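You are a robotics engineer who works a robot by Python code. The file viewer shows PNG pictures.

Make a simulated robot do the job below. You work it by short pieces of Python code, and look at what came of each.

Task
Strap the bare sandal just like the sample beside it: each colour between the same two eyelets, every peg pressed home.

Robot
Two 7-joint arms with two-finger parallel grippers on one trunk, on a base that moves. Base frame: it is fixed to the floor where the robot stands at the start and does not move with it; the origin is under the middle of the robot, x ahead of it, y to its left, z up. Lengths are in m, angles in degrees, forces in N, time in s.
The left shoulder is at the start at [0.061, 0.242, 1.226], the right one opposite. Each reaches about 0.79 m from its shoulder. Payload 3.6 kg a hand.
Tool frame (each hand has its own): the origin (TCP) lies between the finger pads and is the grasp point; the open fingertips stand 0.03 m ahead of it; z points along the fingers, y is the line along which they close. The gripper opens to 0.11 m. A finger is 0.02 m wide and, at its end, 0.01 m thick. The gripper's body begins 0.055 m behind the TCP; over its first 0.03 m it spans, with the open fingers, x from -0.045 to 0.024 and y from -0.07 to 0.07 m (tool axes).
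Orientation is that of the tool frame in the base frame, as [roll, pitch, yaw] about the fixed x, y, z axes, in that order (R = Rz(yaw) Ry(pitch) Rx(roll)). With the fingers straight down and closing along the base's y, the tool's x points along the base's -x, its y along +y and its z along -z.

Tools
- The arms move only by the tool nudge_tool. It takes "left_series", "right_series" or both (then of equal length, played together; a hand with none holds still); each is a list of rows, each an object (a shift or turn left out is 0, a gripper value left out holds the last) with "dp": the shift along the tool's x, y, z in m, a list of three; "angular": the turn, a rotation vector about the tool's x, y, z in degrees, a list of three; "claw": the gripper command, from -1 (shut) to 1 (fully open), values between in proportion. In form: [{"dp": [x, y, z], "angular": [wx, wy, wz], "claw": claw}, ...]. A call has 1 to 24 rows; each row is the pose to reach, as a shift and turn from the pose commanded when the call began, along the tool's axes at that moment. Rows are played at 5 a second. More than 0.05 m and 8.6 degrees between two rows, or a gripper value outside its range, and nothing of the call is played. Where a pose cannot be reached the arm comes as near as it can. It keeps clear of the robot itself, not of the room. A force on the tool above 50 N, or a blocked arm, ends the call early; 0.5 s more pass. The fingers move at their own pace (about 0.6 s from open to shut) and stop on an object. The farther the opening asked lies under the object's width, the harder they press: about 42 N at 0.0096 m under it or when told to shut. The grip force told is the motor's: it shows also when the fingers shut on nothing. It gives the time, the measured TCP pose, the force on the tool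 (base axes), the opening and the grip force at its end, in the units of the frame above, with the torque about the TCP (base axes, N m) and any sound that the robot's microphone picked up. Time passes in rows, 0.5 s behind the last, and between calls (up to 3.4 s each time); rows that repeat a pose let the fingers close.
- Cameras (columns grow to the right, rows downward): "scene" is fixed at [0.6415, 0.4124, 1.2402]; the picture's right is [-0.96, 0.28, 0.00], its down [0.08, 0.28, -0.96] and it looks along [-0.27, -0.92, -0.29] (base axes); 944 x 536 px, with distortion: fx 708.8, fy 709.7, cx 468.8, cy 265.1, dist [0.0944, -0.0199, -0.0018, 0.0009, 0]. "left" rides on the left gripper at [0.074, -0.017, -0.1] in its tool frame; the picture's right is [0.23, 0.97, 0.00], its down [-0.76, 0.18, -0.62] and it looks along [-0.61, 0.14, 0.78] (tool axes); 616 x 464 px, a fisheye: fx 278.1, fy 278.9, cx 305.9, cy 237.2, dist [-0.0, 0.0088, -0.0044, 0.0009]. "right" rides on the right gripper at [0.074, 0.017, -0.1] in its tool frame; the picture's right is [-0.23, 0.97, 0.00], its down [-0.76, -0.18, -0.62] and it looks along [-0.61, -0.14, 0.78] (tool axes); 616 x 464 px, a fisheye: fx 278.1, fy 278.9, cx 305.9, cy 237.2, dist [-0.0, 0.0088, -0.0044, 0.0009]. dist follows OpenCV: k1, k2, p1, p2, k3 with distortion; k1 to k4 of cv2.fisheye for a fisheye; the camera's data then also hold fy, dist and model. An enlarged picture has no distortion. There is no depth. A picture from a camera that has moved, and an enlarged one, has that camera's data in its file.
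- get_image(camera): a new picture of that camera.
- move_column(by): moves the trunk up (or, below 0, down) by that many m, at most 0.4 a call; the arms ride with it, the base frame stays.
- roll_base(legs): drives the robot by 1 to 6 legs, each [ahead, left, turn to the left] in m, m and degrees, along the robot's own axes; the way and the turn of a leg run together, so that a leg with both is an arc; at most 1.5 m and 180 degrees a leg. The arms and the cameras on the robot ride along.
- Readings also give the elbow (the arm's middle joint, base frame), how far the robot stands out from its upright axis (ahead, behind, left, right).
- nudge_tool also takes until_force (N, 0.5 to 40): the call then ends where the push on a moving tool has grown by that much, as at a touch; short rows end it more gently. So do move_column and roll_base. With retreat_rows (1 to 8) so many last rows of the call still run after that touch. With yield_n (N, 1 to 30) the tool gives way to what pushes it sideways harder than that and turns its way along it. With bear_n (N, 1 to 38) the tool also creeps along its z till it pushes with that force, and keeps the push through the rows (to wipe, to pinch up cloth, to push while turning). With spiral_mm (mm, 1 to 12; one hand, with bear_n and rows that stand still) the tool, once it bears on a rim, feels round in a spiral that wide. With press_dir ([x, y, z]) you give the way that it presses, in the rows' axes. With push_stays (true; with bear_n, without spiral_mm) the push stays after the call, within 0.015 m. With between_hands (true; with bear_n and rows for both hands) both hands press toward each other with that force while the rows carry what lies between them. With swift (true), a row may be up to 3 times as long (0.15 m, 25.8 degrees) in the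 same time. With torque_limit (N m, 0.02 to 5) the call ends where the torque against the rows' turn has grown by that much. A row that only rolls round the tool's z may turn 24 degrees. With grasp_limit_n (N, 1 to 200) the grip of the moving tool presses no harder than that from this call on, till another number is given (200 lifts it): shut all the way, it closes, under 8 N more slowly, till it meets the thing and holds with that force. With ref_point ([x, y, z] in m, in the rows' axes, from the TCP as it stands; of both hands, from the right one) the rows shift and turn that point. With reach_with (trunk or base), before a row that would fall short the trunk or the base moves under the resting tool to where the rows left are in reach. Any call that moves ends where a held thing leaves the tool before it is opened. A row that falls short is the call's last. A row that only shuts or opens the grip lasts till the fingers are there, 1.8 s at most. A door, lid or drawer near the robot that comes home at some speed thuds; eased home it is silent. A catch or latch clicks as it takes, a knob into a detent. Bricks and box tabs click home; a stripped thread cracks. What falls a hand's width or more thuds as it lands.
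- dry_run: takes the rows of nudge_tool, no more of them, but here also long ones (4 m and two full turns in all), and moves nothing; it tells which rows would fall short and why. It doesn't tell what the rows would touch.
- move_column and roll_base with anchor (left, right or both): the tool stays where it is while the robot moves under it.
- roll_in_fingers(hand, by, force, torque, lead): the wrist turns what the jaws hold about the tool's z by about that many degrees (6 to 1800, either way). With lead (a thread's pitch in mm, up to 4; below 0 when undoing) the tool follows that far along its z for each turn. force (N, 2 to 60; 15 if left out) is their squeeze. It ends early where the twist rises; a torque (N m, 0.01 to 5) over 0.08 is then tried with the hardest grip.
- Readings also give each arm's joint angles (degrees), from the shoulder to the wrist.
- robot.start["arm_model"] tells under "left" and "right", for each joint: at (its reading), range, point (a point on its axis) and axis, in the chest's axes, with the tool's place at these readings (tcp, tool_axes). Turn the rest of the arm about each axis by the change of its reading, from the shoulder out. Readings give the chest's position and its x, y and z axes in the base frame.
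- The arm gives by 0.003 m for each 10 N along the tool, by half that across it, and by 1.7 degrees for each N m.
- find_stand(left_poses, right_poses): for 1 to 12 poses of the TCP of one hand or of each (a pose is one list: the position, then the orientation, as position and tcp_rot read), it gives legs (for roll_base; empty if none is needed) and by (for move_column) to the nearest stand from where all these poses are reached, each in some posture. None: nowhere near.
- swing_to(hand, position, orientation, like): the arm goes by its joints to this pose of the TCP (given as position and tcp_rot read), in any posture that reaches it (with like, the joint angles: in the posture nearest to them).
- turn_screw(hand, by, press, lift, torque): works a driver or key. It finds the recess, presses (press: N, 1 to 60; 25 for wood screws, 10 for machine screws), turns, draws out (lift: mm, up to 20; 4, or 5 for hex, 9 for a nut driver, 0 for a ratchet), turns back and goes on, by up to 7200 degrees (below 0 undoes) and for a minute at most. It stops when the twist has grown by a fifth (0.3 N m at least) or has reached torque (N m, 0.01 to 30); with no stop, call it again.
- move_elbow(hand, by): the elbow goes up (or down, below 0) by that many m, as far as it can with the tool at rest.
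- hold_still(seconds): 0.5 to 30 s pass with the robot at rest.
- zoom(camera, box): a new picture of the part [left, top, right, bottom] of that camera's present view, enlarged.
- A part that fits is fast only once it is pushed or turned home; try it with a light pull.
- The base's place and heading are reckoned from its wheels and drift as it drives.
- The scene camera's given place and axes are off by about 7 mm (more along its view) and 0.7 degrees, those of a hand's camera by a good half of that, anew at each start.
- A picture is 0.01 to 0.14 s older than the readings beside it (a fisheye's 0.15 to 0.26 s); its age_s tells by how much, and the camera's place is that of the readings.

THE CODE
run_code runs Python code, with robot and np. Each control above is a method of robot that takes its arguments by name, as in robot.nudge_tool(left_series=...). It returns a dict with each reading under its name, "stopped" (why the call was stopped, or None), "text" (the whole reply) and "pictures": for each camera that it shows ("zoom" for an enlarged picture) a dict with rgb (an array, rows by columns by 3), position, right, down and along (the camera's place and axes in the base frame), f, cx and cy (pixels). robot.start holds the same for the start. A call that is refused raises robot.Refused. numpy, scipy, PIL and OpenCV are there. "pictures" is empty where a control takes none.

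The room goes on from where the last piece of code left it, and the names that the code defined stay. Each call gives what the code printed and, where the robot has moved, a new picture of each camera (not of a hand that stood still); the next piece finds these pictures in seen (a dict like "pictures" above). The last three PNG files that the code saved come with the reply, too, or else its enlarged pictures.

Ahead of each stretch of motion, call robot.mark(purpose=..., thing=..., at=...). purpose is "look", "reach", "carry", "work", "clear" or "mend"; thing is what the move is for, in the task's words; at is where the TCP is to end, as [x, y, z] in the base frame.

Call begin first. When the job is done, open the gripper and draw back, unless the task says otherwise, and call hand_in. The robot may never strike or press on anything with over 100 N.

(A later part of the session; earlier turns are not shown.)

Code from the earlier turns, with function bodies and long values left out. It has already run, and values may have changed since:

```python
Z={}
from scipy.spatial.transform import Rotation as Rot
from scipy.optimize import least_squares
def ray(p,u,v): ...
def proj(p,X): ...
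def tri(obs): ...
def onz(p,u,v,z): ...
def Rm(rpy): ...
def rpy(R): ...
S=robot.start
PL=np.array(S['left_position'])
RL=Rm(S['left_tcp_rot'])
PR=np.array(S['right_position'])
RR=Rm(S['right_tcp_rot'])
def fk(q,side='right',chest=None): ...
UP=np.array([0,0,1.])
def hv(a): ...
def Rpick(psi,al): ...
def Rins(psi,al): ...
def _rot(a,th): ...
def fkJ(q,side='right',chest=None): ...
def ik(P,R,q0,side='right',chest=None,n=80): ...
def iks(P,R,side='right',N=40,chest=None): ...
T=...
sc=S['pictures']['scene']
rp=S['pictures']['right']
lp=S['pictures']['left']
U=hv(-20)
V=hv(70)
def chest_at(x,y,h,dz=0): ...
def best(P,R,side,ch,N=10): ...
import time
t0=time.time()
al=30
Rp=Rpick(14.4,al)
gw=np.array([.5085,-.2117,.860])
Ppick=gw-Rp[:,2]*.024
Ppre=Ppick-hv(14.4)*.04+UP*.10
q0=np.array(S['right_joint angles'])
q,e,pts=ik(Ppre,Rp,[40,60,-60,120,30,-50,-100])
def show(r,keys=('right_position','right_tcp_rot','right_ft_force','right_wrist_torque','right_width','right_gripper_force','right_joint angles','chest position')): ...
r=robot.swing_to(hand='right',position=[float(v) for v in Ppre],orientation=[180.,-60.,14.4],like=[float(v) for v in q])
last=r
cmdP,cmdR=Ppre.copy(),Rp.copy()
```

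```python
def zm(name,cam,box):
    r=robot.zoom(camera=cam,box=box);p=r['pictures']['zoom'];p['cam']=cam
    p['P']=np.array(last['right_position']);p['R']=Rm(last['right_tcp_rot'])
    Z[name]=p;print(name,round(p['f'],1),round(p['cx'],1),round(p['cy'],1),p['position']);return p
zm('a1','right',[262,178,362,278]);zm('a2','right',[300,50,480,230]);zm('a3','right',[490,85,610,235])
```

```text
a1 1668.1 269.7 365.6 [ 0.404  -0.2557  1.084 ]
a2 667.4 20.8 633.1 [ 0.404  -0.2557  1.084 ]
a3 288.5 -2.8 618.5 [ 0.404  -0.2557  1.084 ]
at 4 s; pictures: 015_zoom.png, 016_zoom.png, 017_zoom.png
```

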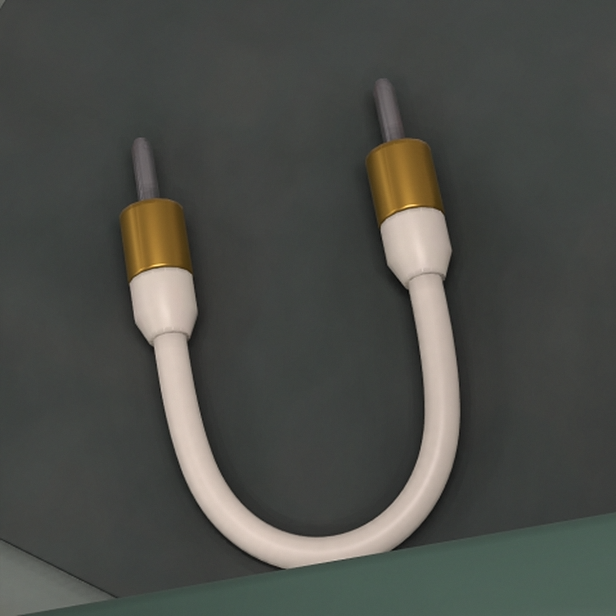

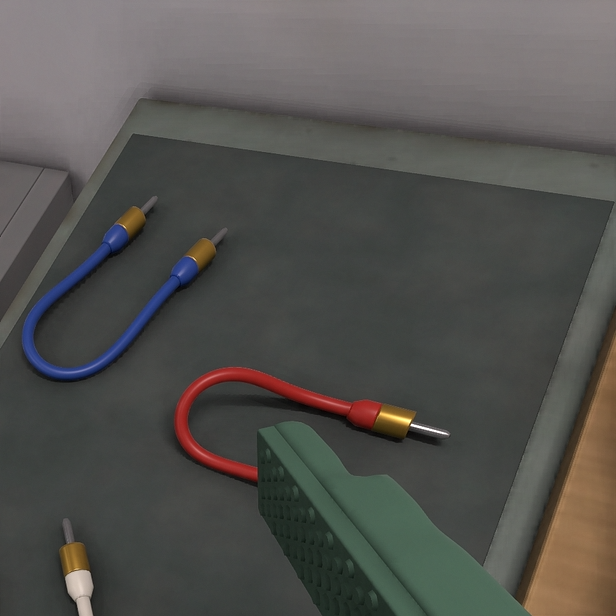

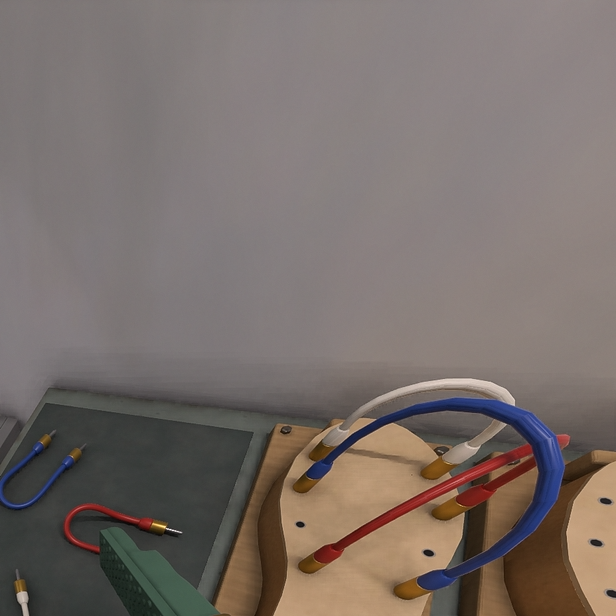

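```python
zm('a4','scene',[400,295,560,386]);zm('a5','right',[380,140,460,220]);zm('a6','right',[160,180,240,260])
```

```text
a4 4187.6 406.1 -176.4 [0.6415 0.4124 1.2402]
a5 1641.4 -448.5 694.8 [ 0.404  -0.2557  1.084 ]
a6 1779.5 1046.0 431.6 [ 0.404  -0.2557  1.084 ]
at 4 s; pictures: 018_zoom.png, 019_zoom.png, 020_zoom.png
```

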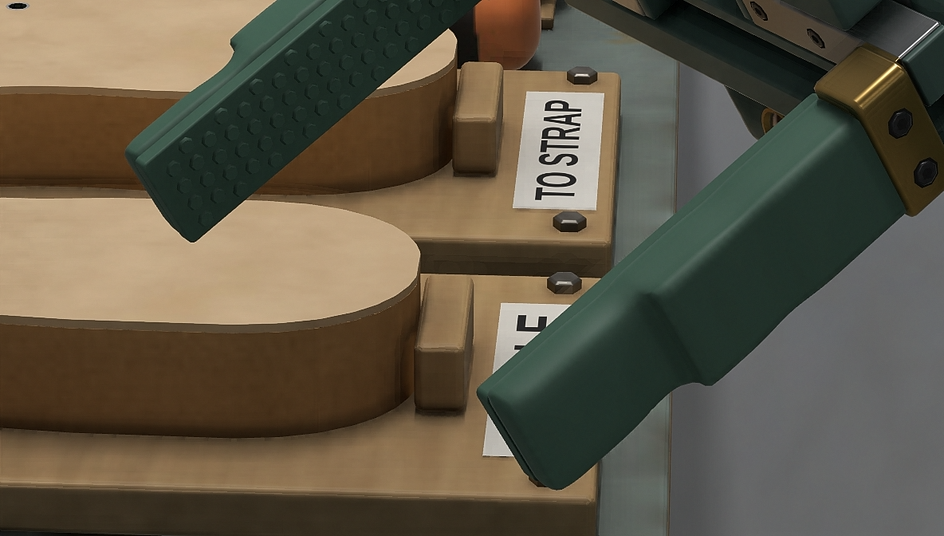

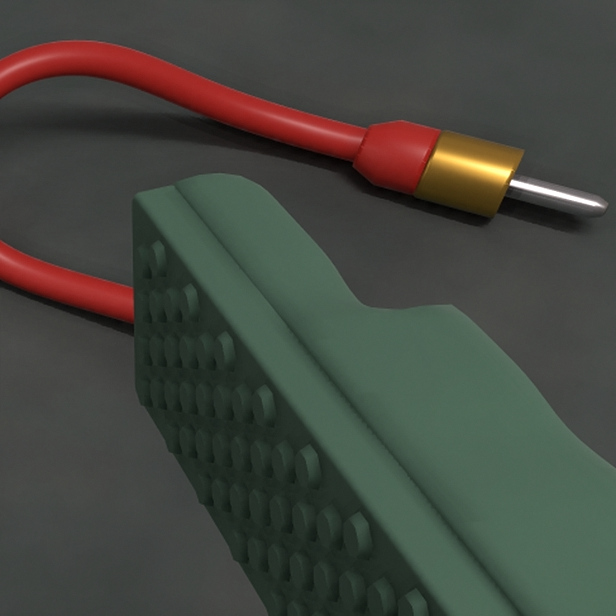

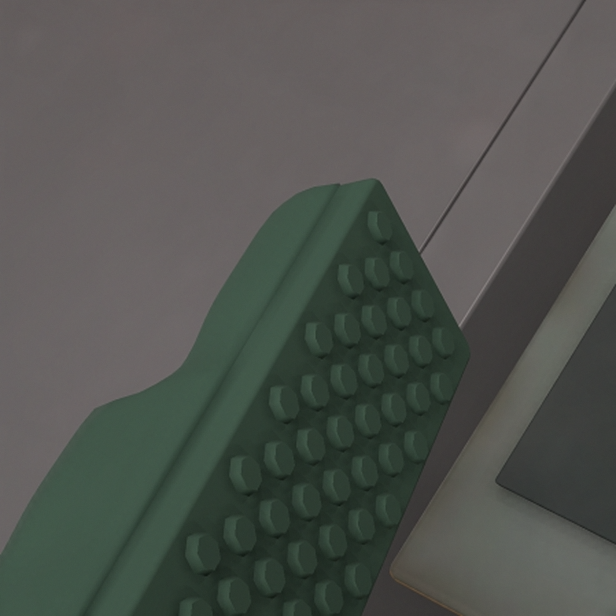

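```python
for k in ['r1']: Z[k].update(cam='right',P=PR,R=RR)
for k in ['l1','l2','l3']: Z[k].update(cam='left',P=PL,R=RL)
for k in ['s0','s00','s1','s2','s3','s4','s5']: Z[k].update(cam='scene',P=PR,R=RR)
OBS=[] # (pic,name,u,v,sigma_px)
def ob(pic,sig=1.5,**kw):
    for n,(u,v) in kw.items(): OBS.append((pic,n,u,v,sig))
ob('s1',bL4=(797,217),bL2=(509,234),bR4=(830,149),sL3=(516,468),sR3=(585,346),boltBtoeL=(115,343))
ob('s1',3,bL1=(376,225),bR3=(706,135),bR2=(577,129),bL3=(650,230))
ob('r1',1,bL4=(219,348),bL3=(240.5,398),bL2=(251.5,442.5),bR2=(109,431),bR1=(130.5,473),sL3=(508,421),sR3=(382,410))
ob('r1',1.5,boltBR=(35,23),boltBL=(284,53),boltSR=(373,63),boltSL=(607,91))
ob('l3',1,bL4=(106,435),bL3=(132,473),bL2=(150,504),bL1=(151,529),bR4=(30,400),bR3=(34,430),bR2=(45,460),bR1=(70,494),sL3=(295,546),boltBL=(133,275),boltSR=(194,313),boltSL=(333,398))
ob('a4',2,boltBR=(582,73),boltBL=(569,219),boltSR=(564,280),bL4=(17,5))
ob('s0',boltSL=(855,415),boltStoeL=(72,393))
ob('a3',1,boltStoeL=(286,429),sL3=(300,524),sR3=(428,553),bL2=(606,501),bL3=(596,543))
ob('l2',1.5,boltStoeL=(36,540),wt1=(439,390),wt2=(518,386),rt1=(157,399),rt2=(166,332))
ob('s2',2,wt1=(449,389),wt2=(559,493),rt1=(146,72),rt2=(334,83))
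ob('a1',2,wt1=(382,81),wt2=(140,140))
ob('a2',1.5,bt2=(156,197),bt1=(226,229),rt1=(449,435),matFR=(613,201))
ob('a5',2,rt1=(607,206))
ob('s3',2,bt2=(64,271),bt1=(218,152))
ob('s00',1.5,matFR=(152,101),matNL=(908,461));ob('a6',2,matNL=(497,482));ob('l2',2,matFR=(93,554))
PAD=[] # (pic, P,R,width, sx, sy, u,v,sig)
def pad(pic,sx,sy,u,v,sig=3,w=.1101,PRp=None):
    P,R=PRp or (Z[pic]['P'],Z[pic]['R']);PAD.append((pic,P,R,w,sx,sy,u,v,sig))
pad('a5',1,1,135,196);pad('a5',-1,1,137,400);pad('a6',1,-1,378,180);pad('a6',-1,-1,470,351)
pad('a4',1,1,135,163);pad('a4',-1,1,193,242);pad('a4',1,-1,477,392,4)
pad('s5',-1,-1,83,247,6,PRp=(PL,RL));pad('s5',1,-1,218,235,6,PRp=(PL,RL))
pad('s4',-1,-1,274,303,2);pad('s4',1,-1,303,301,2)
CAL={'scene':np.zeros(6),'right':np.zeros(6),'left':np.zeros(6)}
def cor(p,cal=None,dpose=None):
    c=(cal or CAL)[p['cam']];q=dict(p)
    A=np.stack([p['right'],p['down'],p['along']],1)
    q['position']=p['position']+A@c[:3]
    B=A@Rot.from_rotvec(c[3:]).as_matrix()
    if dpose is not None:
        Rd=Rot.from_rotvec(dpose[3:]).as_matrix();B=Rd@B;q['position']=p['P']+dpose[:3]+Rd@(q['position']-p['P'])
    q['right'],q['down'],q['along']=B.T
    return q
LM={}
def BA(verbose=True,extra=None):
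    global CAL,PADG,DP
    names=sorted({o[1] for o in OBS})
    for n in names:
        if n not in LM:
            os_=[(cor(Z[o[0]]),o[2],o[3]) for o in OBS if o[1]==n]
            LM[n]=tri(os_)[0] if len(os_)>1 else onz(*os_[0],.883)
    pk=lambda p:tuple(p['P'].round(4))
    poses=sorted({pk(Z[o[0]]) for o in OBS if Z[o[0]]['cam']=='right'})
    pics=sorted({o[0] for o in OBS}|{o[0] for o in PAD})
    def unpack(x):
        cal={'scene':x[:6],'right':x[6:12],'left':x[12:18]};g=x[18:21]
        dp={k:x[21+6*i:27+6*i] for i,k in enumerate(poses)};o=21+6*len(poses)
        return cal,g,dp,{n:x[o+3*i:o+3*i+3] for i,n in enumerate(names)}
    def res(x):
        cal,g,dp,lm=unpack(x);r=[]
        C={k:cor(Z[k],cal,dp.get(pk(Z[k])) if Z[k]['cam']=='right' else None) for k in pics}
        for pic,n,u,v,s in OBS: r+=list((proj(C[pic],lm[n])[0]-[u,v])/s)
        for pic,P,R,w,sx,sy,u,v,s in PAD:
            c=cor(Z[pic],cal) if Z[pic]['cam']!='scene' else C[pic]
            r+=list((proj(c,P+R@[sx*g[0],sy*(w/2+g[1]),g[2]])[0]-[u,v])/s)
        r+=list(cal['scene']/[.005,.005,.008,.008,.008,.008])+list(cal['right']/[.003,.003,.004,.005,.005,.005])+list(cal['left']/[.003,.003,.004,.005,.005,.005])
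        r+=list((g-[.009,.0005,.0298])/[.001,.0005,.0005])
        for k in poses: r+=list(dp[k]/[.0004,.0004,.0004,.0015,.0015,.0015])
        hs=[n for n in names if n[:2] in('bL','bR','sL','sR')];zm_=np.mean([lm[n][2] for n in hs])
        r+=[(lm[n][2]-zm_)/.0002 for n in hs]
        return np.array(r)
    x0=np.r_[CAL['scene'],CAL['right'],CAL['left'],[.009,.0005,.0298],np.zeros(6*len(poses)),np.concatenate([LM[n] for n in names])]
    s=least_squares(res,x0,x_scale=1e-3,loss='soft_l1',f_scale=1.5,max_nfev=25)
    CAL,PADG,DP,lm=unpack(s.x);LM.update(lm)
    if verbose:
        for k,c in CAL.items(): print(k,(c[:3]*1000).round(1),np.degrees(c[3:]).round(2))
        print('pad',PADG,'cost',s.cost,len(s.fun))
        for k in poses: print(k,(DP[k][:3]*1000).round(1),np.degrees(DP[k][3:]).round(2))
        for i,o in enumerate(OBS+[(p[0],'pad',p[4],p[5],p[8]) for p in PAD]):
            e=s.fun[2*i:2*i+2]
            if np.abs(e).max()>2: print('  big',o,e*o[4])
        for n in names: print(n,LM[n])
BA()
```

```text
scene [-8.7 -0.5 -1.4] [0.16 0.37 0.1 ]
right [ 1.9  1.2 -5.7] [-0.12  0.12  0.54]
left [-1.8 -0.9 -4.5] [ 0.32 -0.07  0.24]
pad [0.0097 0.0006 0.0297] cost 253.05876974715986 197
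(np.float64(0.2867), np.float64(-0.3773), np.float64(1.1293)) [ 0.4 -0.1  0. ] [-0.01 -0.05  0.02]
(np.float64(0.4496), np.float64(-0.227), np.float64(0.9714)) [-0.2  0.  -0. ] [ 0.06 -0.01 -0.16]
  big ('r1', 'bL3', 240.5, 398, 1) [3.2919 0.3296]
  big ('l3', 'bL2', 150, 504, 1) [-2.8673  0.0256]
  big ('a4', 'bL4', 17, 5, 2) [-29.2297  64.3   ]
  big ('a3', 'bL2', 606, 501, 1) [-8.7948 39.8034]
  big ('a3', 'bL3', 596, 543, 1) [10.4417 47.4634]
  big ('a5', 'pad', -1, 1, 3) [ 0.7498 -7.189 ]
  big ('a4', 'pad', 1, 1, 3) [7.9385 2.9179]
bL1 [ 0.5647 -0.5631  0.8869]
bL2 [ 0.536  -0.5488  0.887 ]
bL3 [ 0.5049 -0.5404  0.8868]
bL4 [ 0.4702 -0.5395  0.887 ]
bR1 [ 0.5426 -0.6213  0.8869]
bR2 [ 0.5099 -0.6174  0.8869]
bR3 [ 0.4807 -0.6028  0.8869]
bR4 [ 0.4536 -0.5842  0.8869]
boltBL [ 0.3456 -0.4634  0.8625]
boltBR [ 0.3101 -0.5568  0.8628]
boltBtoeL [ 0.6212 -0.6862  0.8168]
boltSL [ 0.3942 -0.3356  0.8625]
boltSR [ 0.3587 -0.429   0.8625]
boltStoeL [ 0.6728 -0.4414  0.8615]
bt1 [ 0.6842 -0.2721  0.8547]
bt2 [ 0.7081 -0.2396  0.8555]
matFR [ 0.6869 -0.4252  0.8493]
matNL [ 0.4733 -0.1139  0.8501]
rt1 [ 0.5695 -0.3534  0.856 ]
rt2 [ 0.5321 -0.3386  0.8552]
sL3 [ 0.5528 -0.4134  0.8869]
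sR3 [ 0.5296 -0.4745  0.8869]
wt1 [ 0.533  -0.2135  0.8556]
wt2 [ 0.5216 -0.1747  0.8558]
at 4 s; pictures: none, as the robot has not moved
```

```python
OBS[:]=[o for o in OBS if not((o[0]=='a3' and o[1] in('bL2','bL3')) or (o[0]=='a4' and o[1]=='bL4') or o[1]=='boltBtoeL')]
ob('a3',1,bL1=(606,501),bL2=(596,543));ob('a4',2,bR4=(17,5))
BA()
A1=cor(Z['a1'])
zpeg=(LM['wt1'][2]+LM['wt2'][2])/2
for nm,pts in {'peg1':[(382,80),(397,149),(412,218),(428,281)],'peg2':[(140,139),(151,210),(161,277),(171,339)]}.items():
    X=np.array([onz(A1,u,v,zpeg) for u,v in pts]);print(nm,X,np.linalg.norm(X-X[0],axis=1),np.degrees(np.arctan2(*(X[0]-X[3])[[1,0]])))
print('dia',np.linalg.norm(onz(A1,370,188,zpeg)-onz(A1,438,177,zpeg)),'pin',np.linalg.norm(onz(A1,380,122,zpeg)-onz(A1,401,119,zpeg)))
```

```text
scene [-9.4 -0.3 -1.3] [0.18 0.43 0.1 ]
right [ 1.9  1.1 -5.4] [-0.12  0.15  0.47]
left [-1.8 -0.7 -5.5] [ 0.29 -0.01  0.27]
pad [0.0097 0.0005 0.0297] cost 24.152608320119374 195
(np.float64(0.2867), np.float64(-0.3773), np.float64(1.1293)) [ 0.3 -0.   0.1] [ 0.01 -0.05  0.  ]
(np.float64(0.4496), np.float64(-0.227), np.float64(0.9714)) [-0.2 -0.  -0.1] [ 0.04 -0.01 -0.06]
  big ('a4', 'pad', 1, 1, 3) [7.6624 3.2341]
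bL1 [ 0.5643 -0.5626  0.8871]
bL2 [ 0.5356 -0.5475  0.8871]
bL3 [ 0.504  -0.5413  0.8871]
bL4 [ 0.4702 -0.5391  0.8871]
bR1 [ 0.5423 -0.6207  0.8871]
bR2 [ 0.5096 -0.6168  0.8871]
bR3 [ 0.4804 -0.6024  0.8871]
bR4 [ 0.4533 -0.5838  0.8871]
boltBL [ 0.3454 -0.4632  0.8627]
boltBR [ 0.3099 -0.5563  0.8631]
boltSL [ 0.394  -0.3355  0.8625]
boltSR [ 0.3585 -0.4288  0.8627]
boltStoeL [ 0.6724 -0.4405  0.8622]
bt1 [ 0.684  -0.2716  0.8551]
bt2 [ 0.7079 -0.2391  0.8559]
matFR [ 0.6866 -0.4242  0.8501]
matNL [ 0.4732 -0.1141  0.8499]
rt1 [ 0.5695 -0.3529  0.8565]
rt2 [ 0.5319 -0.3384  0.8554]
sL3 [ 0.5526 -0.413   0.8871]
sR3 [ 0.5294 -0.4739  0.8871]
wt1 [ 0.533  -0.2134  0.8557]
wt2 [ 0.5216 -0.1747  0.8558]
peg1 [[ 0.5334 -0.2133  0.8558]
 [ 0.5211 -0.2169  0.8558]
 [ 0.5093 -0.2205  0.8558]
 [ 0.4989 -0.2239  0.8558]] [0.     0.0128 0.0251 0.0361] 17.16595791857472
peg2 [[ 0.522  -0.1746  0.8558]
 [ 0.5093 -0.1784  0.8558]
 [ 0.4978 -0.1818  0.8558]
 [ 0.4875 -0.185   0.8558]] [0.     0.0132 0.0252 0.036 ] 16.853013190348445
dia 0.010688853256230488 pin 0.0033508014953935357
at 4 s; pictures: none, as the robot has not moved
```

```python
def claw(w): return float(np.clip(-1+2*w/.11,-1,1))
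def rows_from(poses,claws=None):
    rows=[]
    for i,(P,R) in enumerate(poses):
        row={'dp':[float(v) for v in cmdR.T@(P-cmdP)],'angular':[float(v) for v in Rot.from_matrix(cmdR.T@R).as_rotvec(degrees=True)]}
        if claws is not None and claws[i] is not None: row['claw']=claws[i]
        rows.append(row)
    return rows
def slerp(R0,R1,s): return R0@Rot.from_rotvec(Rot.from_matrix(R0.T@R1).as_rotvec()*s).as_matrix()
def ease(n): return [.5-.5*np.cos(np.pi*(i+1)/n) for i in range(n)]
def line(P1,R1,n,P0=None,R0=None,e=True):
    P0=cmdP if P0 is None else P0;R0=cmdR if R0 is None else R0
    return [(P0+(P1-P0)*s,slerp(R0,R1,s)) for s in (ease(n) if e else [(i+1)/n for i in range(n)])]
def play(poses,claws=None,**kw):
    global cmdP,cmdR,last
    r=robot.nudge_tool(right_series=rows_from(poses,claws),**kw);last=r;show(r)
    if r['stopped']: cmdP,cmdR=np.array(r['right_position']),Rm(r['right_tcp_rot'])
    else: cmdP,cmdR=poses[-1][0].copy(),poses[-1][1].copy()
    print('   meas-cmd mm',((np.array(r['right_position'])-cmdP)*1000).round(1),Rot.from_matrix(Rm(r['right_tcp_rot'])@cmdR.T).as_rotvec(degrees=True).round(2))
    return r
def L(v): return [float(x) for x in v]
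def pick_pose(cb,psi,s=.0113,zc=.8505,al=30):
    R=Rpick(psi,al);A=np.array([cb[0],cb[1],zc])-hv(psi)*s
    return A-R@[-.01,0,.03],R
Ppick,Rp=pick_pose([.5210,-.2169],17.1)
print(Ppick)
robot.mark(purpose='reach',thing='white strap, first peg',at=L(Ppick))
ps=line(Ppick+UP*.014,Rp,8)
r=play(ps,[claw(.028)]*8)
zm('b1','right',[255,130,355,230]);zm('b2','scene',[380,400,540,491])
```

```text
[ 0.4901 -0.2264  0.8742]
stopped: None t 6.0
   right_position [0.49, -0.2267, 0.8882]
   right_tcp_rot [-179.8, -60.0, 16.7]
   right_ft_force [0.1, 0.6, 0.2]
   right_wrist_torque [-0.03, 0.01, 0.02]
   right_width 0.0279
   right_gripper_force 0.0
   right_joint angles [30.3, 56.6, -60.1, 116.2, 4.5, -45.9, -98.6]
   chest position [0.0416, 0.0008, 1.229]
   ["right joints allow a turn about the tool's z of: [230.0, -140.0]"]
   meas-cmd mm [-0.1 -0.3  0. ] [ 0.1   0.03 -0.23]
b1 1605.8 313.7 657.4 [ 0.4466 -0.2554  1.    ]
b2 4198.1 524.0 -792.8 [0.6415 0.4124 1.2402]
at 6 s; pictures: scene, right, 022_zoom.png, 023_zoom.png
```

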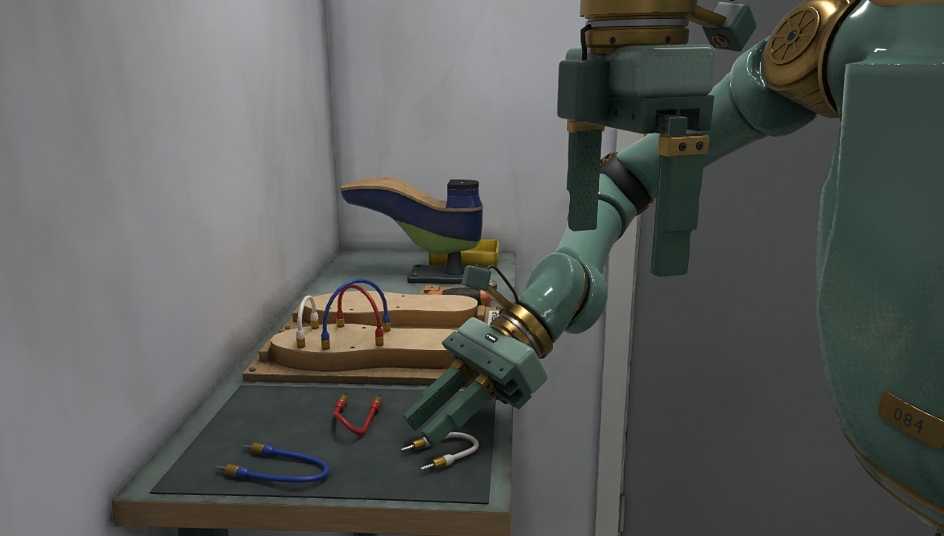

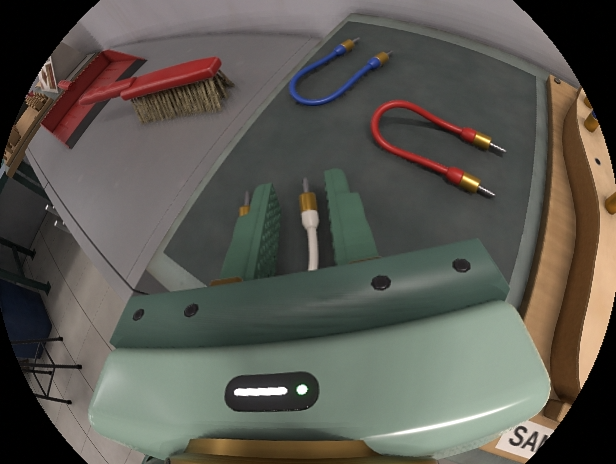

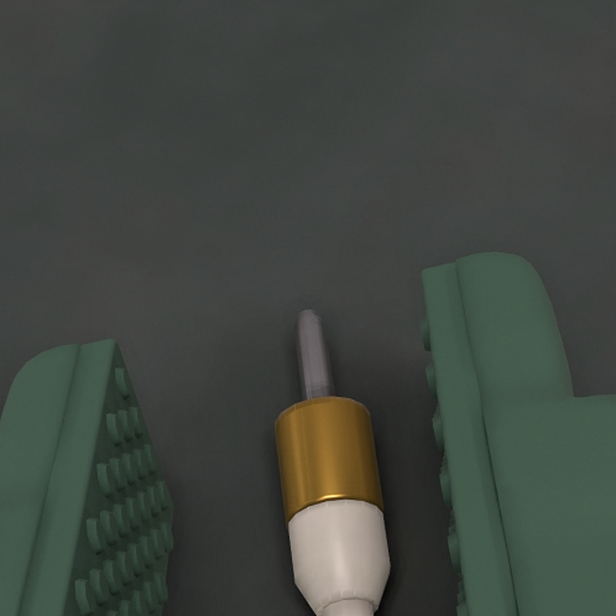

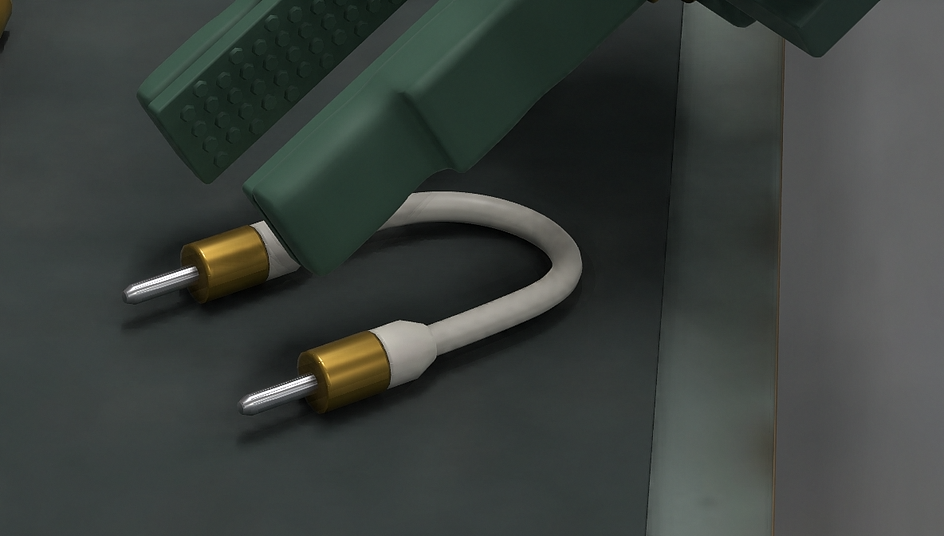

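```python
zm('b3','right',[430,105,530,205]);zm('b4','right',[315,15,415,115])
ob('b1',2,wt1=(309,312))
pad('b1',1,-1,115,340,w=.0279);pad('b1',-1,-1,175,515,w=.0279);pad('b1',1,1,422,269,w=.0279)
pad('b2',-1,1,209,184,w=.0279)
B1=cor(Z['b1'])
X=np.array([onz(B1,u,v,.8555) for u,v in [(309,310),(322,417),(336,515),(348,610)]]);print(X,np.linalg.norm(X-X[0],axis=1))
```

```text
b3 909.1 -437.1 674.0 [ 0.4466 -0.2554  1.    ]
b4 981.5 25.7 1075.8 [ 0.4466 -0.2554  1.    ]
[[ 0.5354 -0.2115  0.8555]
 [ 0.5224 -0.2152  0.8555]
 [ 0.5111 -0.2187  0.8555]
 [ 0.5007 -0.2217  0.8555]] [0.     0.0136 0.0254 0.0362]
at 6 s; pictures: 025_zoom.png, 026_zoom.png
```

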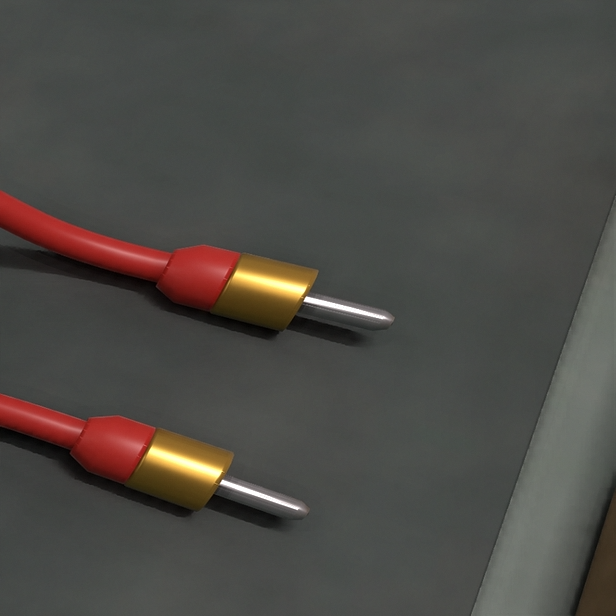

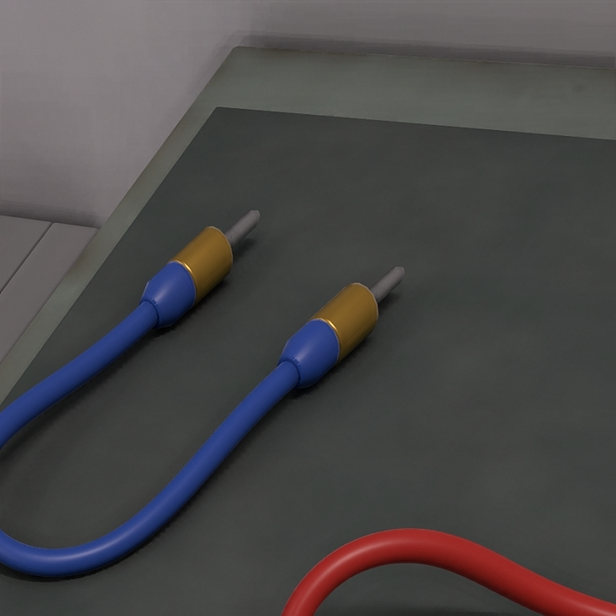

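```python
ob('b3',1.5,rt1=(394,321),rt2=(309,512));ob('b4',1.5,bt2=(258,213),bt1=(403,269),matFL=(217,108));ob('a2',1.5,matFL=(133,134))
BA()
B1=cor(Z['b1'])
X=np.array([onz(B1,u,v,LM['wt1'][2]) for u,v in [(309,310),(322,417),(336,515),(348,610)]]);print(X,np.linalg.norm(X-X[0],axis=1))
for k in ('a1','b1','r1'):
    p=Z[k];A=np.stack([p['right'],p['down'],p['along']],1);print(k,p['R'].T@(p['position']-p['P']),(p['R'].T@A).T.ravel())
```

```text
scene [-9.3 -0.9 -1.5] [0.17 0.41 0.16]
right [ 2.7  1.9 -6.9] [-0.    0.03  0.46]
left [-1.2 -0.  -5.8] [ 0.26 -0.06  0.29]
pad [0.0099 0.0011 0.0295] cost 58.60343474328732 223
(np.float64(0.2867), np.float64(-0.3773), np.float64(1.1293)) [ 0.6 -0.1  0.1] [ 0.   -0.09  0.01]
(np.float64(0.4496), np.float64(-0.227), np.float64(0.9714)) [ 0.4  0.4 -0.1] [ 0.06 -0.02 -0.04]
(np.float64(0.49), np.float64(-0.2267), np.float64(0.8882)) [-0.9 -0.8  0.1] [-0.03 -0.04 -0.05]
  big ('a6', 'pad', 1, -1, 3) [-8.0041 -3.7704]
  big ('a4', 'pad', 1, 1, 3) [7.1511 3.0978]
  big ('b1', 'pad', 1, -1, 3) [9.8862 1.7486]
  big ('b1', 'pad', -1, -1, 3) [10.242   0.8121]
  big ('b1', 'pad', 1, 1, 3) [20.5513  1.9532]
  big ('b2', 'pad', -1, 1, 3) [ -3.7614 -10.9388]
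bL1 [ 0.5645 -0.5629  0.8875]
bL2 [ 0.5358 -0.5479  0.8875]
bL3 [ 0.5042 -0.5418  0.8875]
bL4 [ 0.4704 -0.5395  0.8875]
bR1 [ 0.5426 -0.6215  0.8875]
bR2 [ 0.5098 -0.6175  0.8875]
bR3 [ 0.4806 -0.6029  0.8875]
bR4 [ 0.4535 -0.5842  0.8875]
boltBL [ 0.3455 -0.4635  0.8629]
boltBR [ 0.3099 -0.5571  0.8631]
boltSL [ 0.3942 -0.3354  0.8629]
boltSR [ 0.3586 -0.429   0.8629]
boltStoeL [ 0.6727 -0.4406  0.8629]
bt1 [ 0.6844 -0.2715  0.8559]
bt2 [ 0.7082 -0.239   0.8566]
matFL [ 0.7654 -0.2236  0.8492]
matFR [ 0.6869 -0.4242  0.8509]
matNL [ 0.4733 -0.1137  0.8506]
rt1 [ 0.5698 -0.353   0.857 ]
rt2 [ 0.5324 -0.3379  0.8565]
sL3 [ 0.5528 -0.4133  0.8875]
sR3 [ 0.5296 -0.4743  0.8875]
wt1 [ 0.5335 -0.2132  0.8564]
wt2 [ 0.5219 -0.1744  0.8565]
[[ 0.5348 -0.2123  0.8564]
 [ 0.5217 -0.216   0.8564]
 [ 0.5104 -0.2195  0.8564]
 [ 0.4999 -0.2225  0.8564]] [0.     0.0136 0.0254 0.0363]
a1 [ 0.0717  0.0164 -0.1009] [-0.2257  0.9742  0.0009 -0.7635 -0.1764 -0.6212 -0.6051 -0.141   0.7836]
b1 [ 0.0719  0.0147 -0.0991] [-0.2278  0.9737  0.0018 -0.7622 -0.1771 -0.6227 -0.606  -0.1432  0.7824]
r1 [ 0.0737  0.0176 -0.0989] [-0.2273  0.9739  0.0039 -0.7625 -0.1754 -0.6227 -0.6057 -0.1445  0.7825]
at 6 s; pictures: none, as the robot has not moved
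```

```python
MOUNT={'right':(np.array([.074,.017,-.1]),np.array([[-0.2270,0.9739,0.0],[-0.7627,-0.1778,-0.6218],[-0.6056,-0.1412,0.7831]]).T),
       'left':(np.array([.074,-.017,-.1]),np.array([[0.2270,0.9739,0.0],[-0.7627,0.1778,-0.6218],[-0.6056,0.1412,0.7831]]).T)}
for k,(t,A) in MOUNT.items(): MOUNT[k]=(t,Rot.from_matrix(A).as_matrix())
def cor(p,cal=None,dpose=None):
    c=(cal or CAL)[p['cam']];q=dict(p)
    if p['cam']=='scene':
        A=np.stack([p['right'],p['down'],p['along']],1);pos=p['position']
    else:
        t,M=MOUNT[p['cam']];A=p['R']@M;pos=p['P']+p['R']@t
    q['position']=pos+A@c[:3]
    B=A@Rot.from_rotvec(c[3:]).as_matrix()
    if dpose is not None:
        Rd=Rot.from_rotvec(dpose[3:]).as_matrix();B=Rd@B;q['position']=p['P']+dpose[:3]+Rd@(q['position']-p['P'])
    q['right'],q['down'],q['along']=B.T
    return q
BA()
def cz(k):
    p=Z[k];return cor(p,None,DP.get(tuple(p['P'].round(4))) if p['cam']=='right' else None)
for B1 in (cor(Z['b1']),cz('b1')):
    X=np.array([onz(B1,u,v,LM['wt1'][2]) for u,v in [(309,310),(322,417),(336,515),(348,610)]]);print(X,np.linalg.norm(X-X[0],axis=1))
```

```text
scene [-8.7 -0.2  1. ] [0.21 0.36 0.28]
right [ 1.8  3.8 -4.8] [0.09 0.13 0.36]
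left [-4.  -0.9 -5.6] [ 0.13 -0.11  0.19]
pad [0.0099 0.0006 0.0298] cost 29.654542072690106 223
(np.float64(0.2867), np.float64(-0.3773), np.float64(1.1293)) [ 0.2 -0.1  0.1] [-0.01 -0.05 -0.01]
(np.float64(0.4496), np.float64(-0.227), np.float64(0.9714)) [ 0.2 -0.2  0. ] [-0.   -0.03 -0.06]
(np.float64(0.49), np.float64(-0.2267), np.float64(0.8882)) [-0.6  0.3 -0.2] [ 0.02 -0.01  0.  ]
  big ('a4', 'pad', 1, 1, 3) [7.846  5.8729]
  big ('b2', 'pad', -1, 1, 3) [-2.4209 -6.0722]
bL1 [ 0.5645 -0.5622  0.8883]
bL2 [ 0.5359 -0.547   0.8883]
bL3 [ 0.5044 -0.5409  0.8883]
bL4 [ 0.4708 -0.5387  0.8883]
bR1 [ 0.5424 -0.6198  0.8883]
bR2 [ 0.5099 -0.6161  0.8883]
bR3 [ 0.4809 -0.6018  0.8883]
bR4 [ 0.4539 -0.5832  0.8883]
boltBL [ 0.3463 -0.4633  0.8633]
boltBR [ 0.3109 -0.5567  0.8636]
boltSL [ 0.3949 -0.3354  0.8634]
boltSR [ 0.3594 -0.4289  0.8633]
boltStoeL [ 0.6724 -0.4401  0.8638]
bt1 [ 0.684  -0.2718  0.8567]
bt2 [ 0.7077 -0.2394  0.8573]
matFL [ 0.7628 -0.2243  0.8511]
matFR [ 0.6866 -0.4239  0.8518]
matNL [ 0.4738 -0.1146  0.8509]
rt1 [ 0.5698 -0.3529  0.8578]
rt2 [ 0.5326 -0.338   0.8571]
sL3 [ 0.5529 -0.4128  0.8883]
sR3 [ 0.5298 -0.4736  0.8883]
wt1 [ 0.5336 -0.2137  0.8568]
wt2 [ 0.5221 -0.175   0.8569]
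[[ 0.5347 -0.214   0.8568]
 [ 0.5216 -0.2177  0.8568]
 [ 0.5103 -0.2211  0.8568]
 [ 0.4999 -0.2241  0.8568]] [0.     0.0136 0.0254 0.0363]
[[ 0.534  -0.2137  0.8568]
 [ 0.5209 -0.2174  0.8568]
 [ 0.5096 -0.2208  0.8568]
 [ 0.4992 -0.2238  0.8568]] [0.     0.0136 0.0254 0.0362]
at 6 s; pictures: none, as the robot has not moved
```

```python
Ppick,Rp=pick_pose([.5215,-.2175],17.1,s=.0113,zc=.8492)
P1=Ppick+UP*.005
ps=line(P1,Rp,3,e=False)+line(Ppick,Rp,4,P0=P1,R0=Rp,e=False)
r=play(ps,until_force=3)
A=np.array(r['right_position'])+Rm(r['right_tcp_rot'])@[-.01,0,.03];print('corner A',A)
zm('c1','right',[255,130,355,230]);zm('c2','scene',[380,400,540,491])
```

```text
stopped: stopped in row 7 (right hand): the force on the tool changed by as much as was asked; the commanded pose now lies on the row's line, as far along as the tool got t 8.1
   right_position [0.4917, -0.2254, 0.8768]
   right_tcp_rot [-179.9, -60.1, 16.8]
   right_ft_force [-0.9, -1.1, 1.8]
   right_wrist_torque [-0.03, -0.01, -0.04]
   right_width 0.0279
   right_gripper_force 0.1
   right_joint angles [29.5, 55.4, -60.2, 114.0, 2.1, -44.4, -98.3]
   chest position [0.0413, 0.0009, 1.2291]
   ["right joints allow a turn about the tool's z of: [230.0, -140.0]", "stopped in row 7 (right hand): the force on the tool changed by as much as was asked; the commanded pose now lies on the row's line, as far along as the tool got"]
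   meas-cmd mm [0. 0. 0.] [0. 0. 0.]
corner A [ 0.5118 -0.2193  0.8532]
c1 1605.8 313.7 657.4 [ 0.4487 -0.2558  0.9875]
c2 4198.1 524.0 -792.8 [0.6415 0.4124 1.2402]
at 8 s; pictures: scene, right, 028_zoom.png, 029_zoom.png
```

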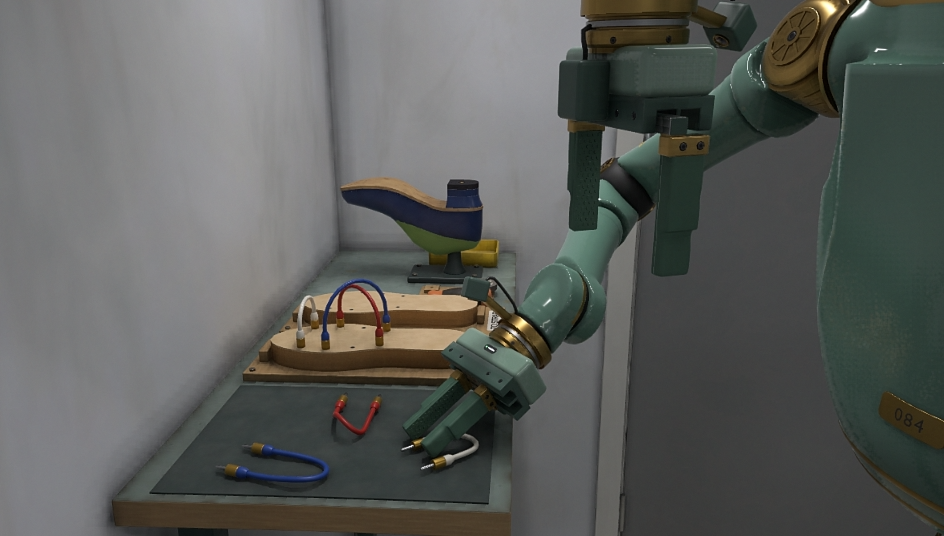

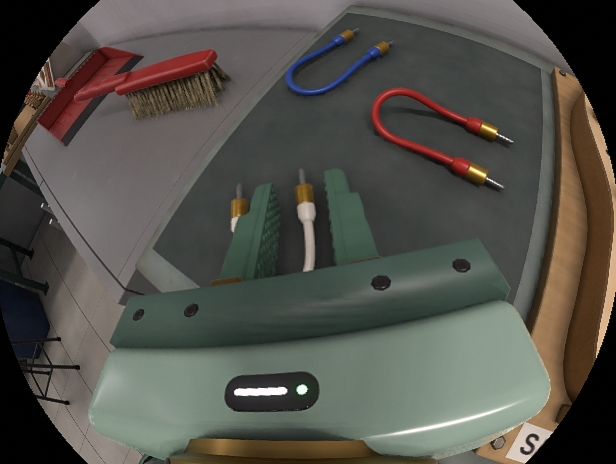

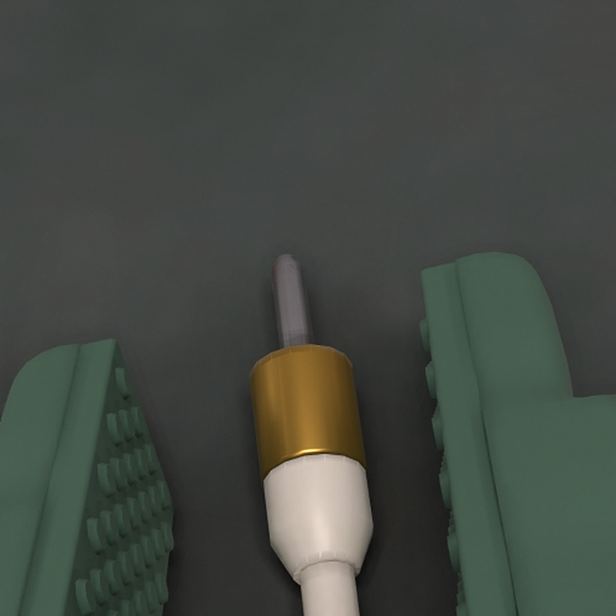

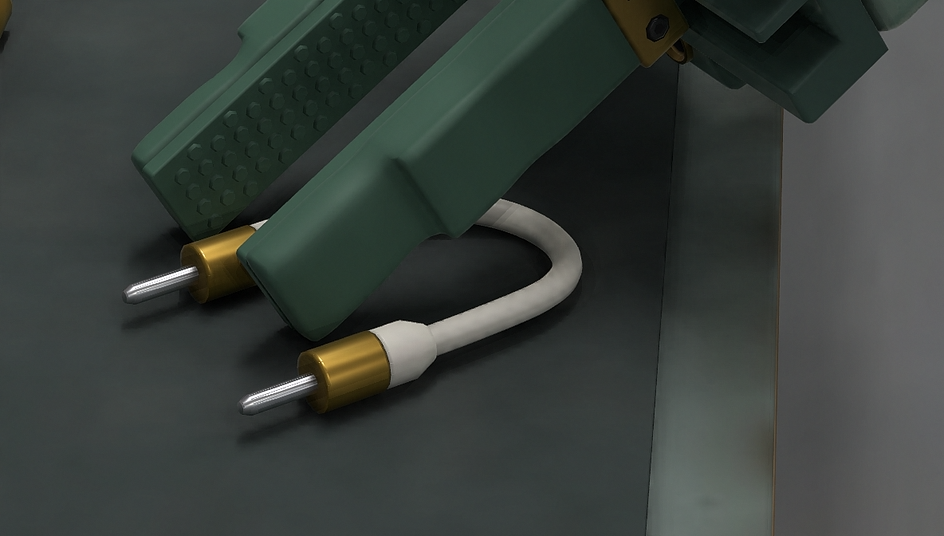

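```python
ob('c1',2,wt1=(287,256));pad('c2',-1,1,194,241,w=.0279)
BA(False)
print(CAL,PADG,{k:(v[:3]*1e3).round(1) for k,v in DP.items()},LM['wt1'])
C1=cz('c1');dp=DP[tuple(Z['c1']['P'].round(4))]
X=np.array([onz(C1,u,v,LM['wt1'][2]) for u,v in [(287,255),(301,367),(315,472),(328,570)]])
Pc=Z['c1']['P']+dp[:3];Rc=Z['c1']['R']
print('tool',(X-Pc)@Rc)
A=Pc+Rc@[-.01,0,.03];print('rel A: along,left,up',np.stack([(X-A)@hv(17),(X-A)@hv(107),(X-A)[:,2]],1))
```

```text
{'scene': array([-0.0085, -0.0003,  0.0015,  0.0036,  0.0062,  0.0052]), 'right': array([ 0.0018,  0.0039, -0.0049,  0.0017,  0.0025,  0.0065]), 'left': array([-0.004 , -0.0006, -0.0057,  0.0021, -0.0018,  0.0035])} [0.0098 0.0006 0.0298] {(np.float64(0.2867), np.float64(-0.3773), np.float64(1.1293)): array([ 0.2, -0. ,  0.1]), (np.float64(0.4496), np.float64(-0.227), np.float64(0.9714)): array([0.3, 0. , 0.1]), (np.float64(0.49), np.float64(-0.2267), np.float64(0.8882)): array([-0.3,  0.6, -0. ]), (np.float64(0.4917), np.float64(-0.2254), np.float64(0.8768)): array([-1. , -0.2, -0.6])} [ 0.5337 -0.2135  0.8573]
tool [[ 0.006   0.0009  0.0484]
 [-0.0007  0.0007  0.0367]
 [-0.0066  0.0007  0.0264]
 [-0.0119  0.0006  0.0173]]
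rel A: along,left,up [[ 0.024  -0.0009  0.0047]
 [ 0.0105 -0.0008  0.0047]
 [-0.0014 -0.0007  0.0047]
 [-0.012  -0.0006  0.0047]]
at 8 s; pictures: none, as the robot has not moved
```

```python
r=play([(cmdP,cmdR)],[-1.0])
if 0.006<r['right_width']<0.0125:
    robot.mark(purpose='carry',thing='white strap, first peg to the toe eyelet',at=[.54,-.553,.925])
    r=play(line(cmdP+UP*.075+hv(-110)*.01,cmdR,7))
    zm('d1','right',[230,130,350,250]);zm('d2','scene',[370,330,530,421])
```

```text
stopped: None t 8.8
   right_position [0.4907, -0.2259, 0.8756]
   right_tcp_rot [-179.8, -60.1, 16.8]
   right_ft_force [-0.6, -0.6, 1.2]
   right_wrist_torque [0.03, -0.01, 0.01]
   right_width 0.0087
   right_gripper_force 41.7
   right_joint angles [29.3, 55.4, -60.2, 114.1, 1.9, -44.4, -98.2]
   chest position [0.0415, 0.0008, 1.2291]
   ["right joints allow a turn about the tool's z of: [230.0, -140.0]"]
   meas-cmd mm [-1.  -0.5 -1.2] [0.05 0.01 0.09]
stopped: None t 10.5
   right_position [0.4864, -0.2358, 0.9516]
   right_tcp_rot [-179.7, -60.1, 16.8]
   right_ft_force [0.6, 0.2, 0.1]
   right_wrist_torque [-0.03, 0.02, -0.02]
   right_width 0.0087
   right_gripper_force 41.8
   right_joint angles [36.1, 63.4, -59.2, 125.6, 16.8, -51.6, -100.4]
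   chest position [0.0416, 0.0008, 1.229]
   ["right joints allow a turn about the tool's z of: [260.0, -120.0]"]
   meas-cmd mm [-1.9 -1.  -0.2] [0.1  0.03 0.17]
d1 1330.2 392.1 552.8 [ 0.4435 -0.2676  1.0626]
d2 4189.7 582.8 -381.9 [0.6415 0.4124 1.2402]
at 11 s; pictures: scene, right, 033_zoom.png, 034_zoom.png
```

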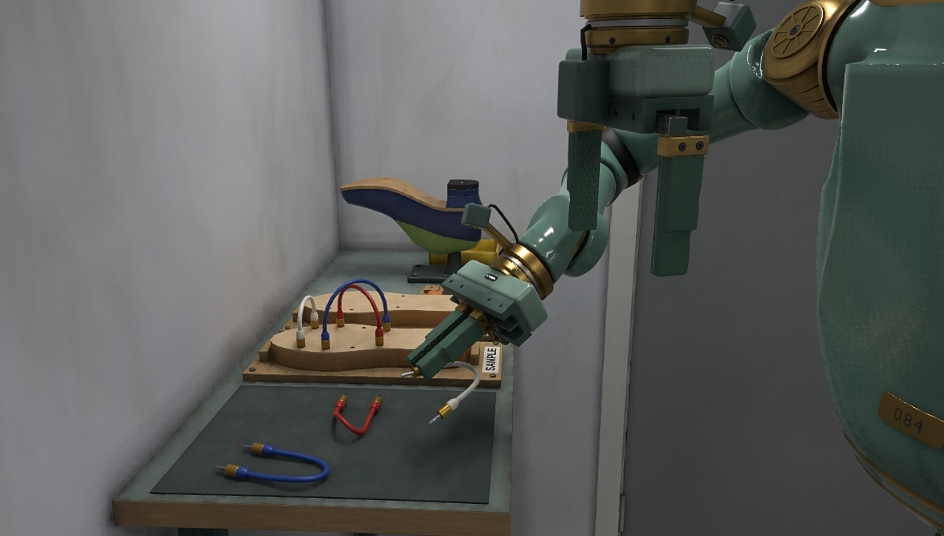

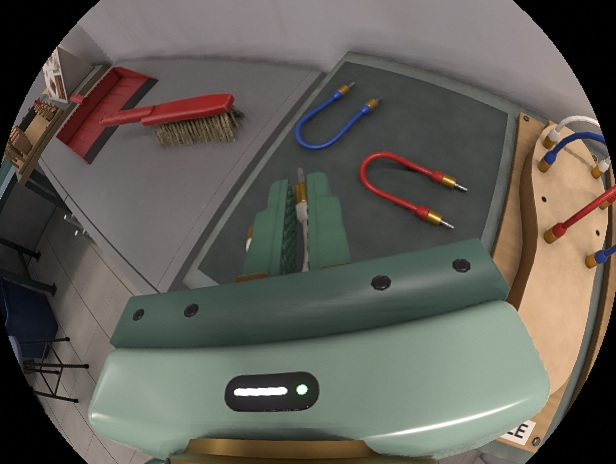

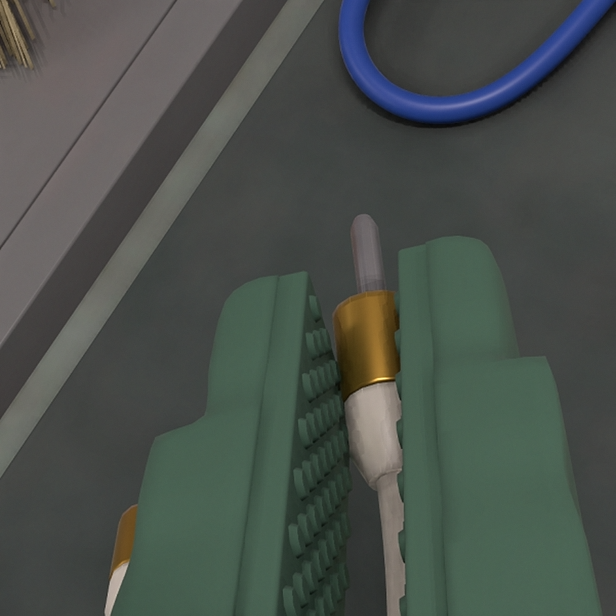

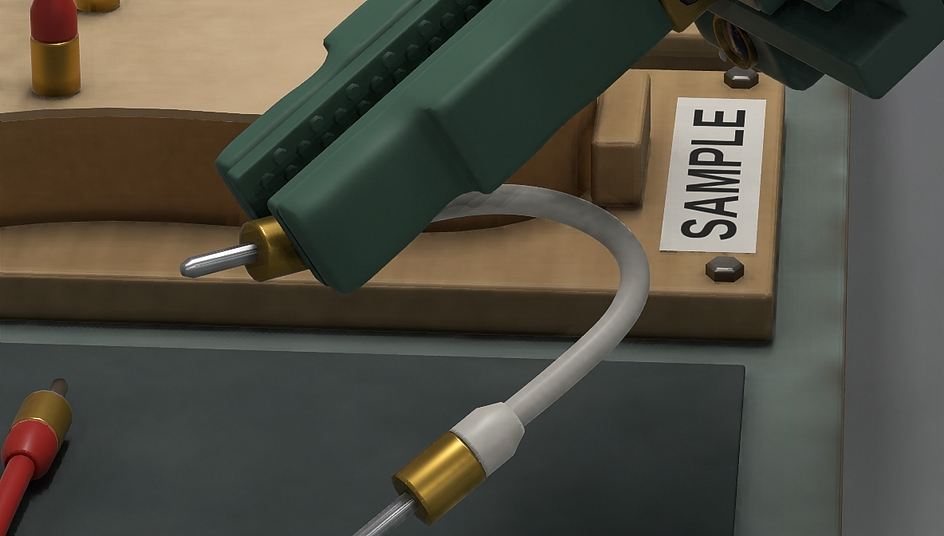

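```python
# commanded pose after the touch stop lay on the row's line, not at the noisy reading
cmdP=cmdP-np.array([.0011,.0015,.0006]);cmdR=Rp.copy()
def play(poses,claws=None,**kw):
    global cmdP,cmdR,last
    r=robot.nudge_tool(right_series=rows_from(poses,claws),**kw);last=r;show(r)
    Pm=np.array(r['right_position'])
    if r['stopped']:
        pts=[(cmdP,cmdR)]+list(poses);bst=None
        for (a,Ra),(b,Rb) in zip(pts[:-1],pts[1:]):
            d=b-a;s=np.clip((Pm-a)@d/max(d@d,1e-12),0,1);e=np.linalg.norm(a+s*d-Pm)
            if bst is None or e<bst[0]: bst=(e,a+s*d,slerp(Ra,Rb,s))
        cmdP,cmdR=bst[1],bst[2]
    else: cmdP,cmdR=poses[-1][0].copy(),poses[-1][1].copy()
    print('   cmd',cmdP,'meas-cmd mm',((Pm-cmdP)*1000).round(1),Rot.from_matrix(Rm(r['right_tcp_rot'])@cmdR.T).as_rotvec(degrees=True).round(2))
    return r
D1=cor(Z['d1']);D2=cor(Z['d2'])
Pd,Rd=Z['d1']['P'],Z['d1']['R']
X,e=tri([(D1,363,215),(D2,181,268)]);print('tip tool',(X-Pd)@Rd,e)
def on_plane(p,u,v,P0,n):
    o,d=ray(p,u,v);return o+d*((P0-o)@n)/(d@n)
print('scene on y=0',(on_plane(D2,181,268,Pd,Rd[:,1])-Pd)@Rd,(on_plane(D2,256,252,Pd,Rd[:,1])-Pd)@Rd, 'far pad B corner', (on_plane(D2,224,172,Pd+Rd[:,1]*.005,Rd[:,1])-Pd)@Rd)
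tipT=np.array([.006,0,.0484])
def Rgen(psi,pitch,roll):
    return Rpick(psi,pitch)@Rot.from_euler('z',roll,degrees=True).as_matrix()
print(np.abs(Rgen(-21,60,180)-Rins(-21,30)).max())
Ri=Rins(-21,30)
Phov=LM['bL1']+UP*.03-Ri@tipT;print(Phov)
def bez(pts,s):
    pts=[np.array(p,float) for p in pts]
    while len(pts)>1: pts=[a+(b-a)*s for a,b in zip(pts[:-1],pts[1:])]
    return pts[0]
ps=[(bez([cmdP,cmdP+[-.01,-.05,.12],Phov+[-.07,.02,.16],Phov],s),Rgen(17.1+(-21-17.1)*s,30+30*s,180*s)) for s in ease(24)]
for P,R in ps[::2]: print(P.round(3),'tip',(P+R@tipT).round(3),'cam',(P+R@[.074,.017,-.1]).round(3), 'body',(P+R@[0,.07,-.055]).round(3),(P+R@[0,-.07,-.055]).round(3))
print(robot.dry_run(right_series=rows_from(ps))['text'])
```

```text
tip tool [0.0071 0.0003 0.0479] [0.0, 0.0]
scene on y=0 [0.0073 0.     0.048 ] [-0.0007  0.      0.036 ] far pad B corner [0.0126 0.005  0.0318]
1.6653345369377348e-16
[ 0.5467 -0.555   0.9635]
[ 0.487 -0.237  0.953] tip [ 0.53  -0.224  0.934] cam [ 0.445 -0.269  1.067] body [ 0.461 -0.318  0.98 ] [ 0.422 -0.184  0.981]
[ 0.486 -0.243  0.965] tip [ 0.529 -0.232  0.945] cam [ 0.446 -0.281  1.077] body [ 0.455 -0.324  0.986] [ 0.426 -0.187  1.   ]
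[ 0.484 -0.258  0.986] tip [ 0.527 -0.25   0.964] cam [ 0.446 -0.307  1.095] body [ 0.443 -0.336  0.997] [ 0.436 -0.201  1.035]
[ 0.483 -0.285  1.013] tip [ 0.525 -0.282  0.988] cam [ 0.442 -0.35   1.112] body [ 0.425 -0.353  1.012] [ 0.453 -0.232  1.078]
[ 0.482 -0.327  1.039] tip [ 0.522 -0.328  1.011] cam [ 0.429 -0.403  1.124] body [ 0.407 -0.374  1.029] [ 0.473 -0.288  1.118]
[ 0.485 -0.379  1.057] tip [ 0.521 -0.385  1.025] cam [ 0.411 -0.456  1.125] body [ 0.398 -0.394  1.045] [ 0.491 -0.365  1.145]
[ 0.49  -0.434  1.064] tip [ 0.522 -0.443  1.027] cam [ 0.394 -0.496  1.115] body [ 0.404 -0.413  1.057] [ 0.502 -0.45   1.151]
[ 0.5   -0.484  1.055] tip [ 0.527 -0.493  1.016] cam [ 0.387 -0.517  1.097] body [ 0.428 -0.432  1.061] [ 0.504 -0.524  1.134]
[ 0.513 -0.52   1.034] tip [ 0.536 -0.529  0.992] cam [ 0.394 -0.521  1.074] body [ 0.464 -0.449  1.055] [ 0.5   -0.576  1.102]
[ 0.527 -0.542  1.006] tip [ 0.547 -0.55   0.963] cam [ 0.412 -0.514  1.049] body [ 0.5   -0.464  1.04 ] [ 0.497 -0.602  1.065]
[ 0.539 -0.552  0.981] tip [ 0.558 -0.559  0.936] cam [ 0.432 -0.505  1.027] body [ 0.529 -0.474  1.024] [ 0.496 -0.61   1.032]
[ 0.546 -0.555  0.966] tip [ 0.564 -0.562  0.921] cam [ 0.445 -0.499  1.015] body [ 0.544 -0.479  1.013] [ 0.496 -0.611  1.014]
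right hand would fall short: row 19 (row 19: joint 7 at its end (1 is at the shoulder); short by 0.01 m and 196.0 degrees; another posture of the arm reaches the last pose; with reach_with the robot looks for a place from which the rows are in reach)
at 11 s; pictures: scene
```

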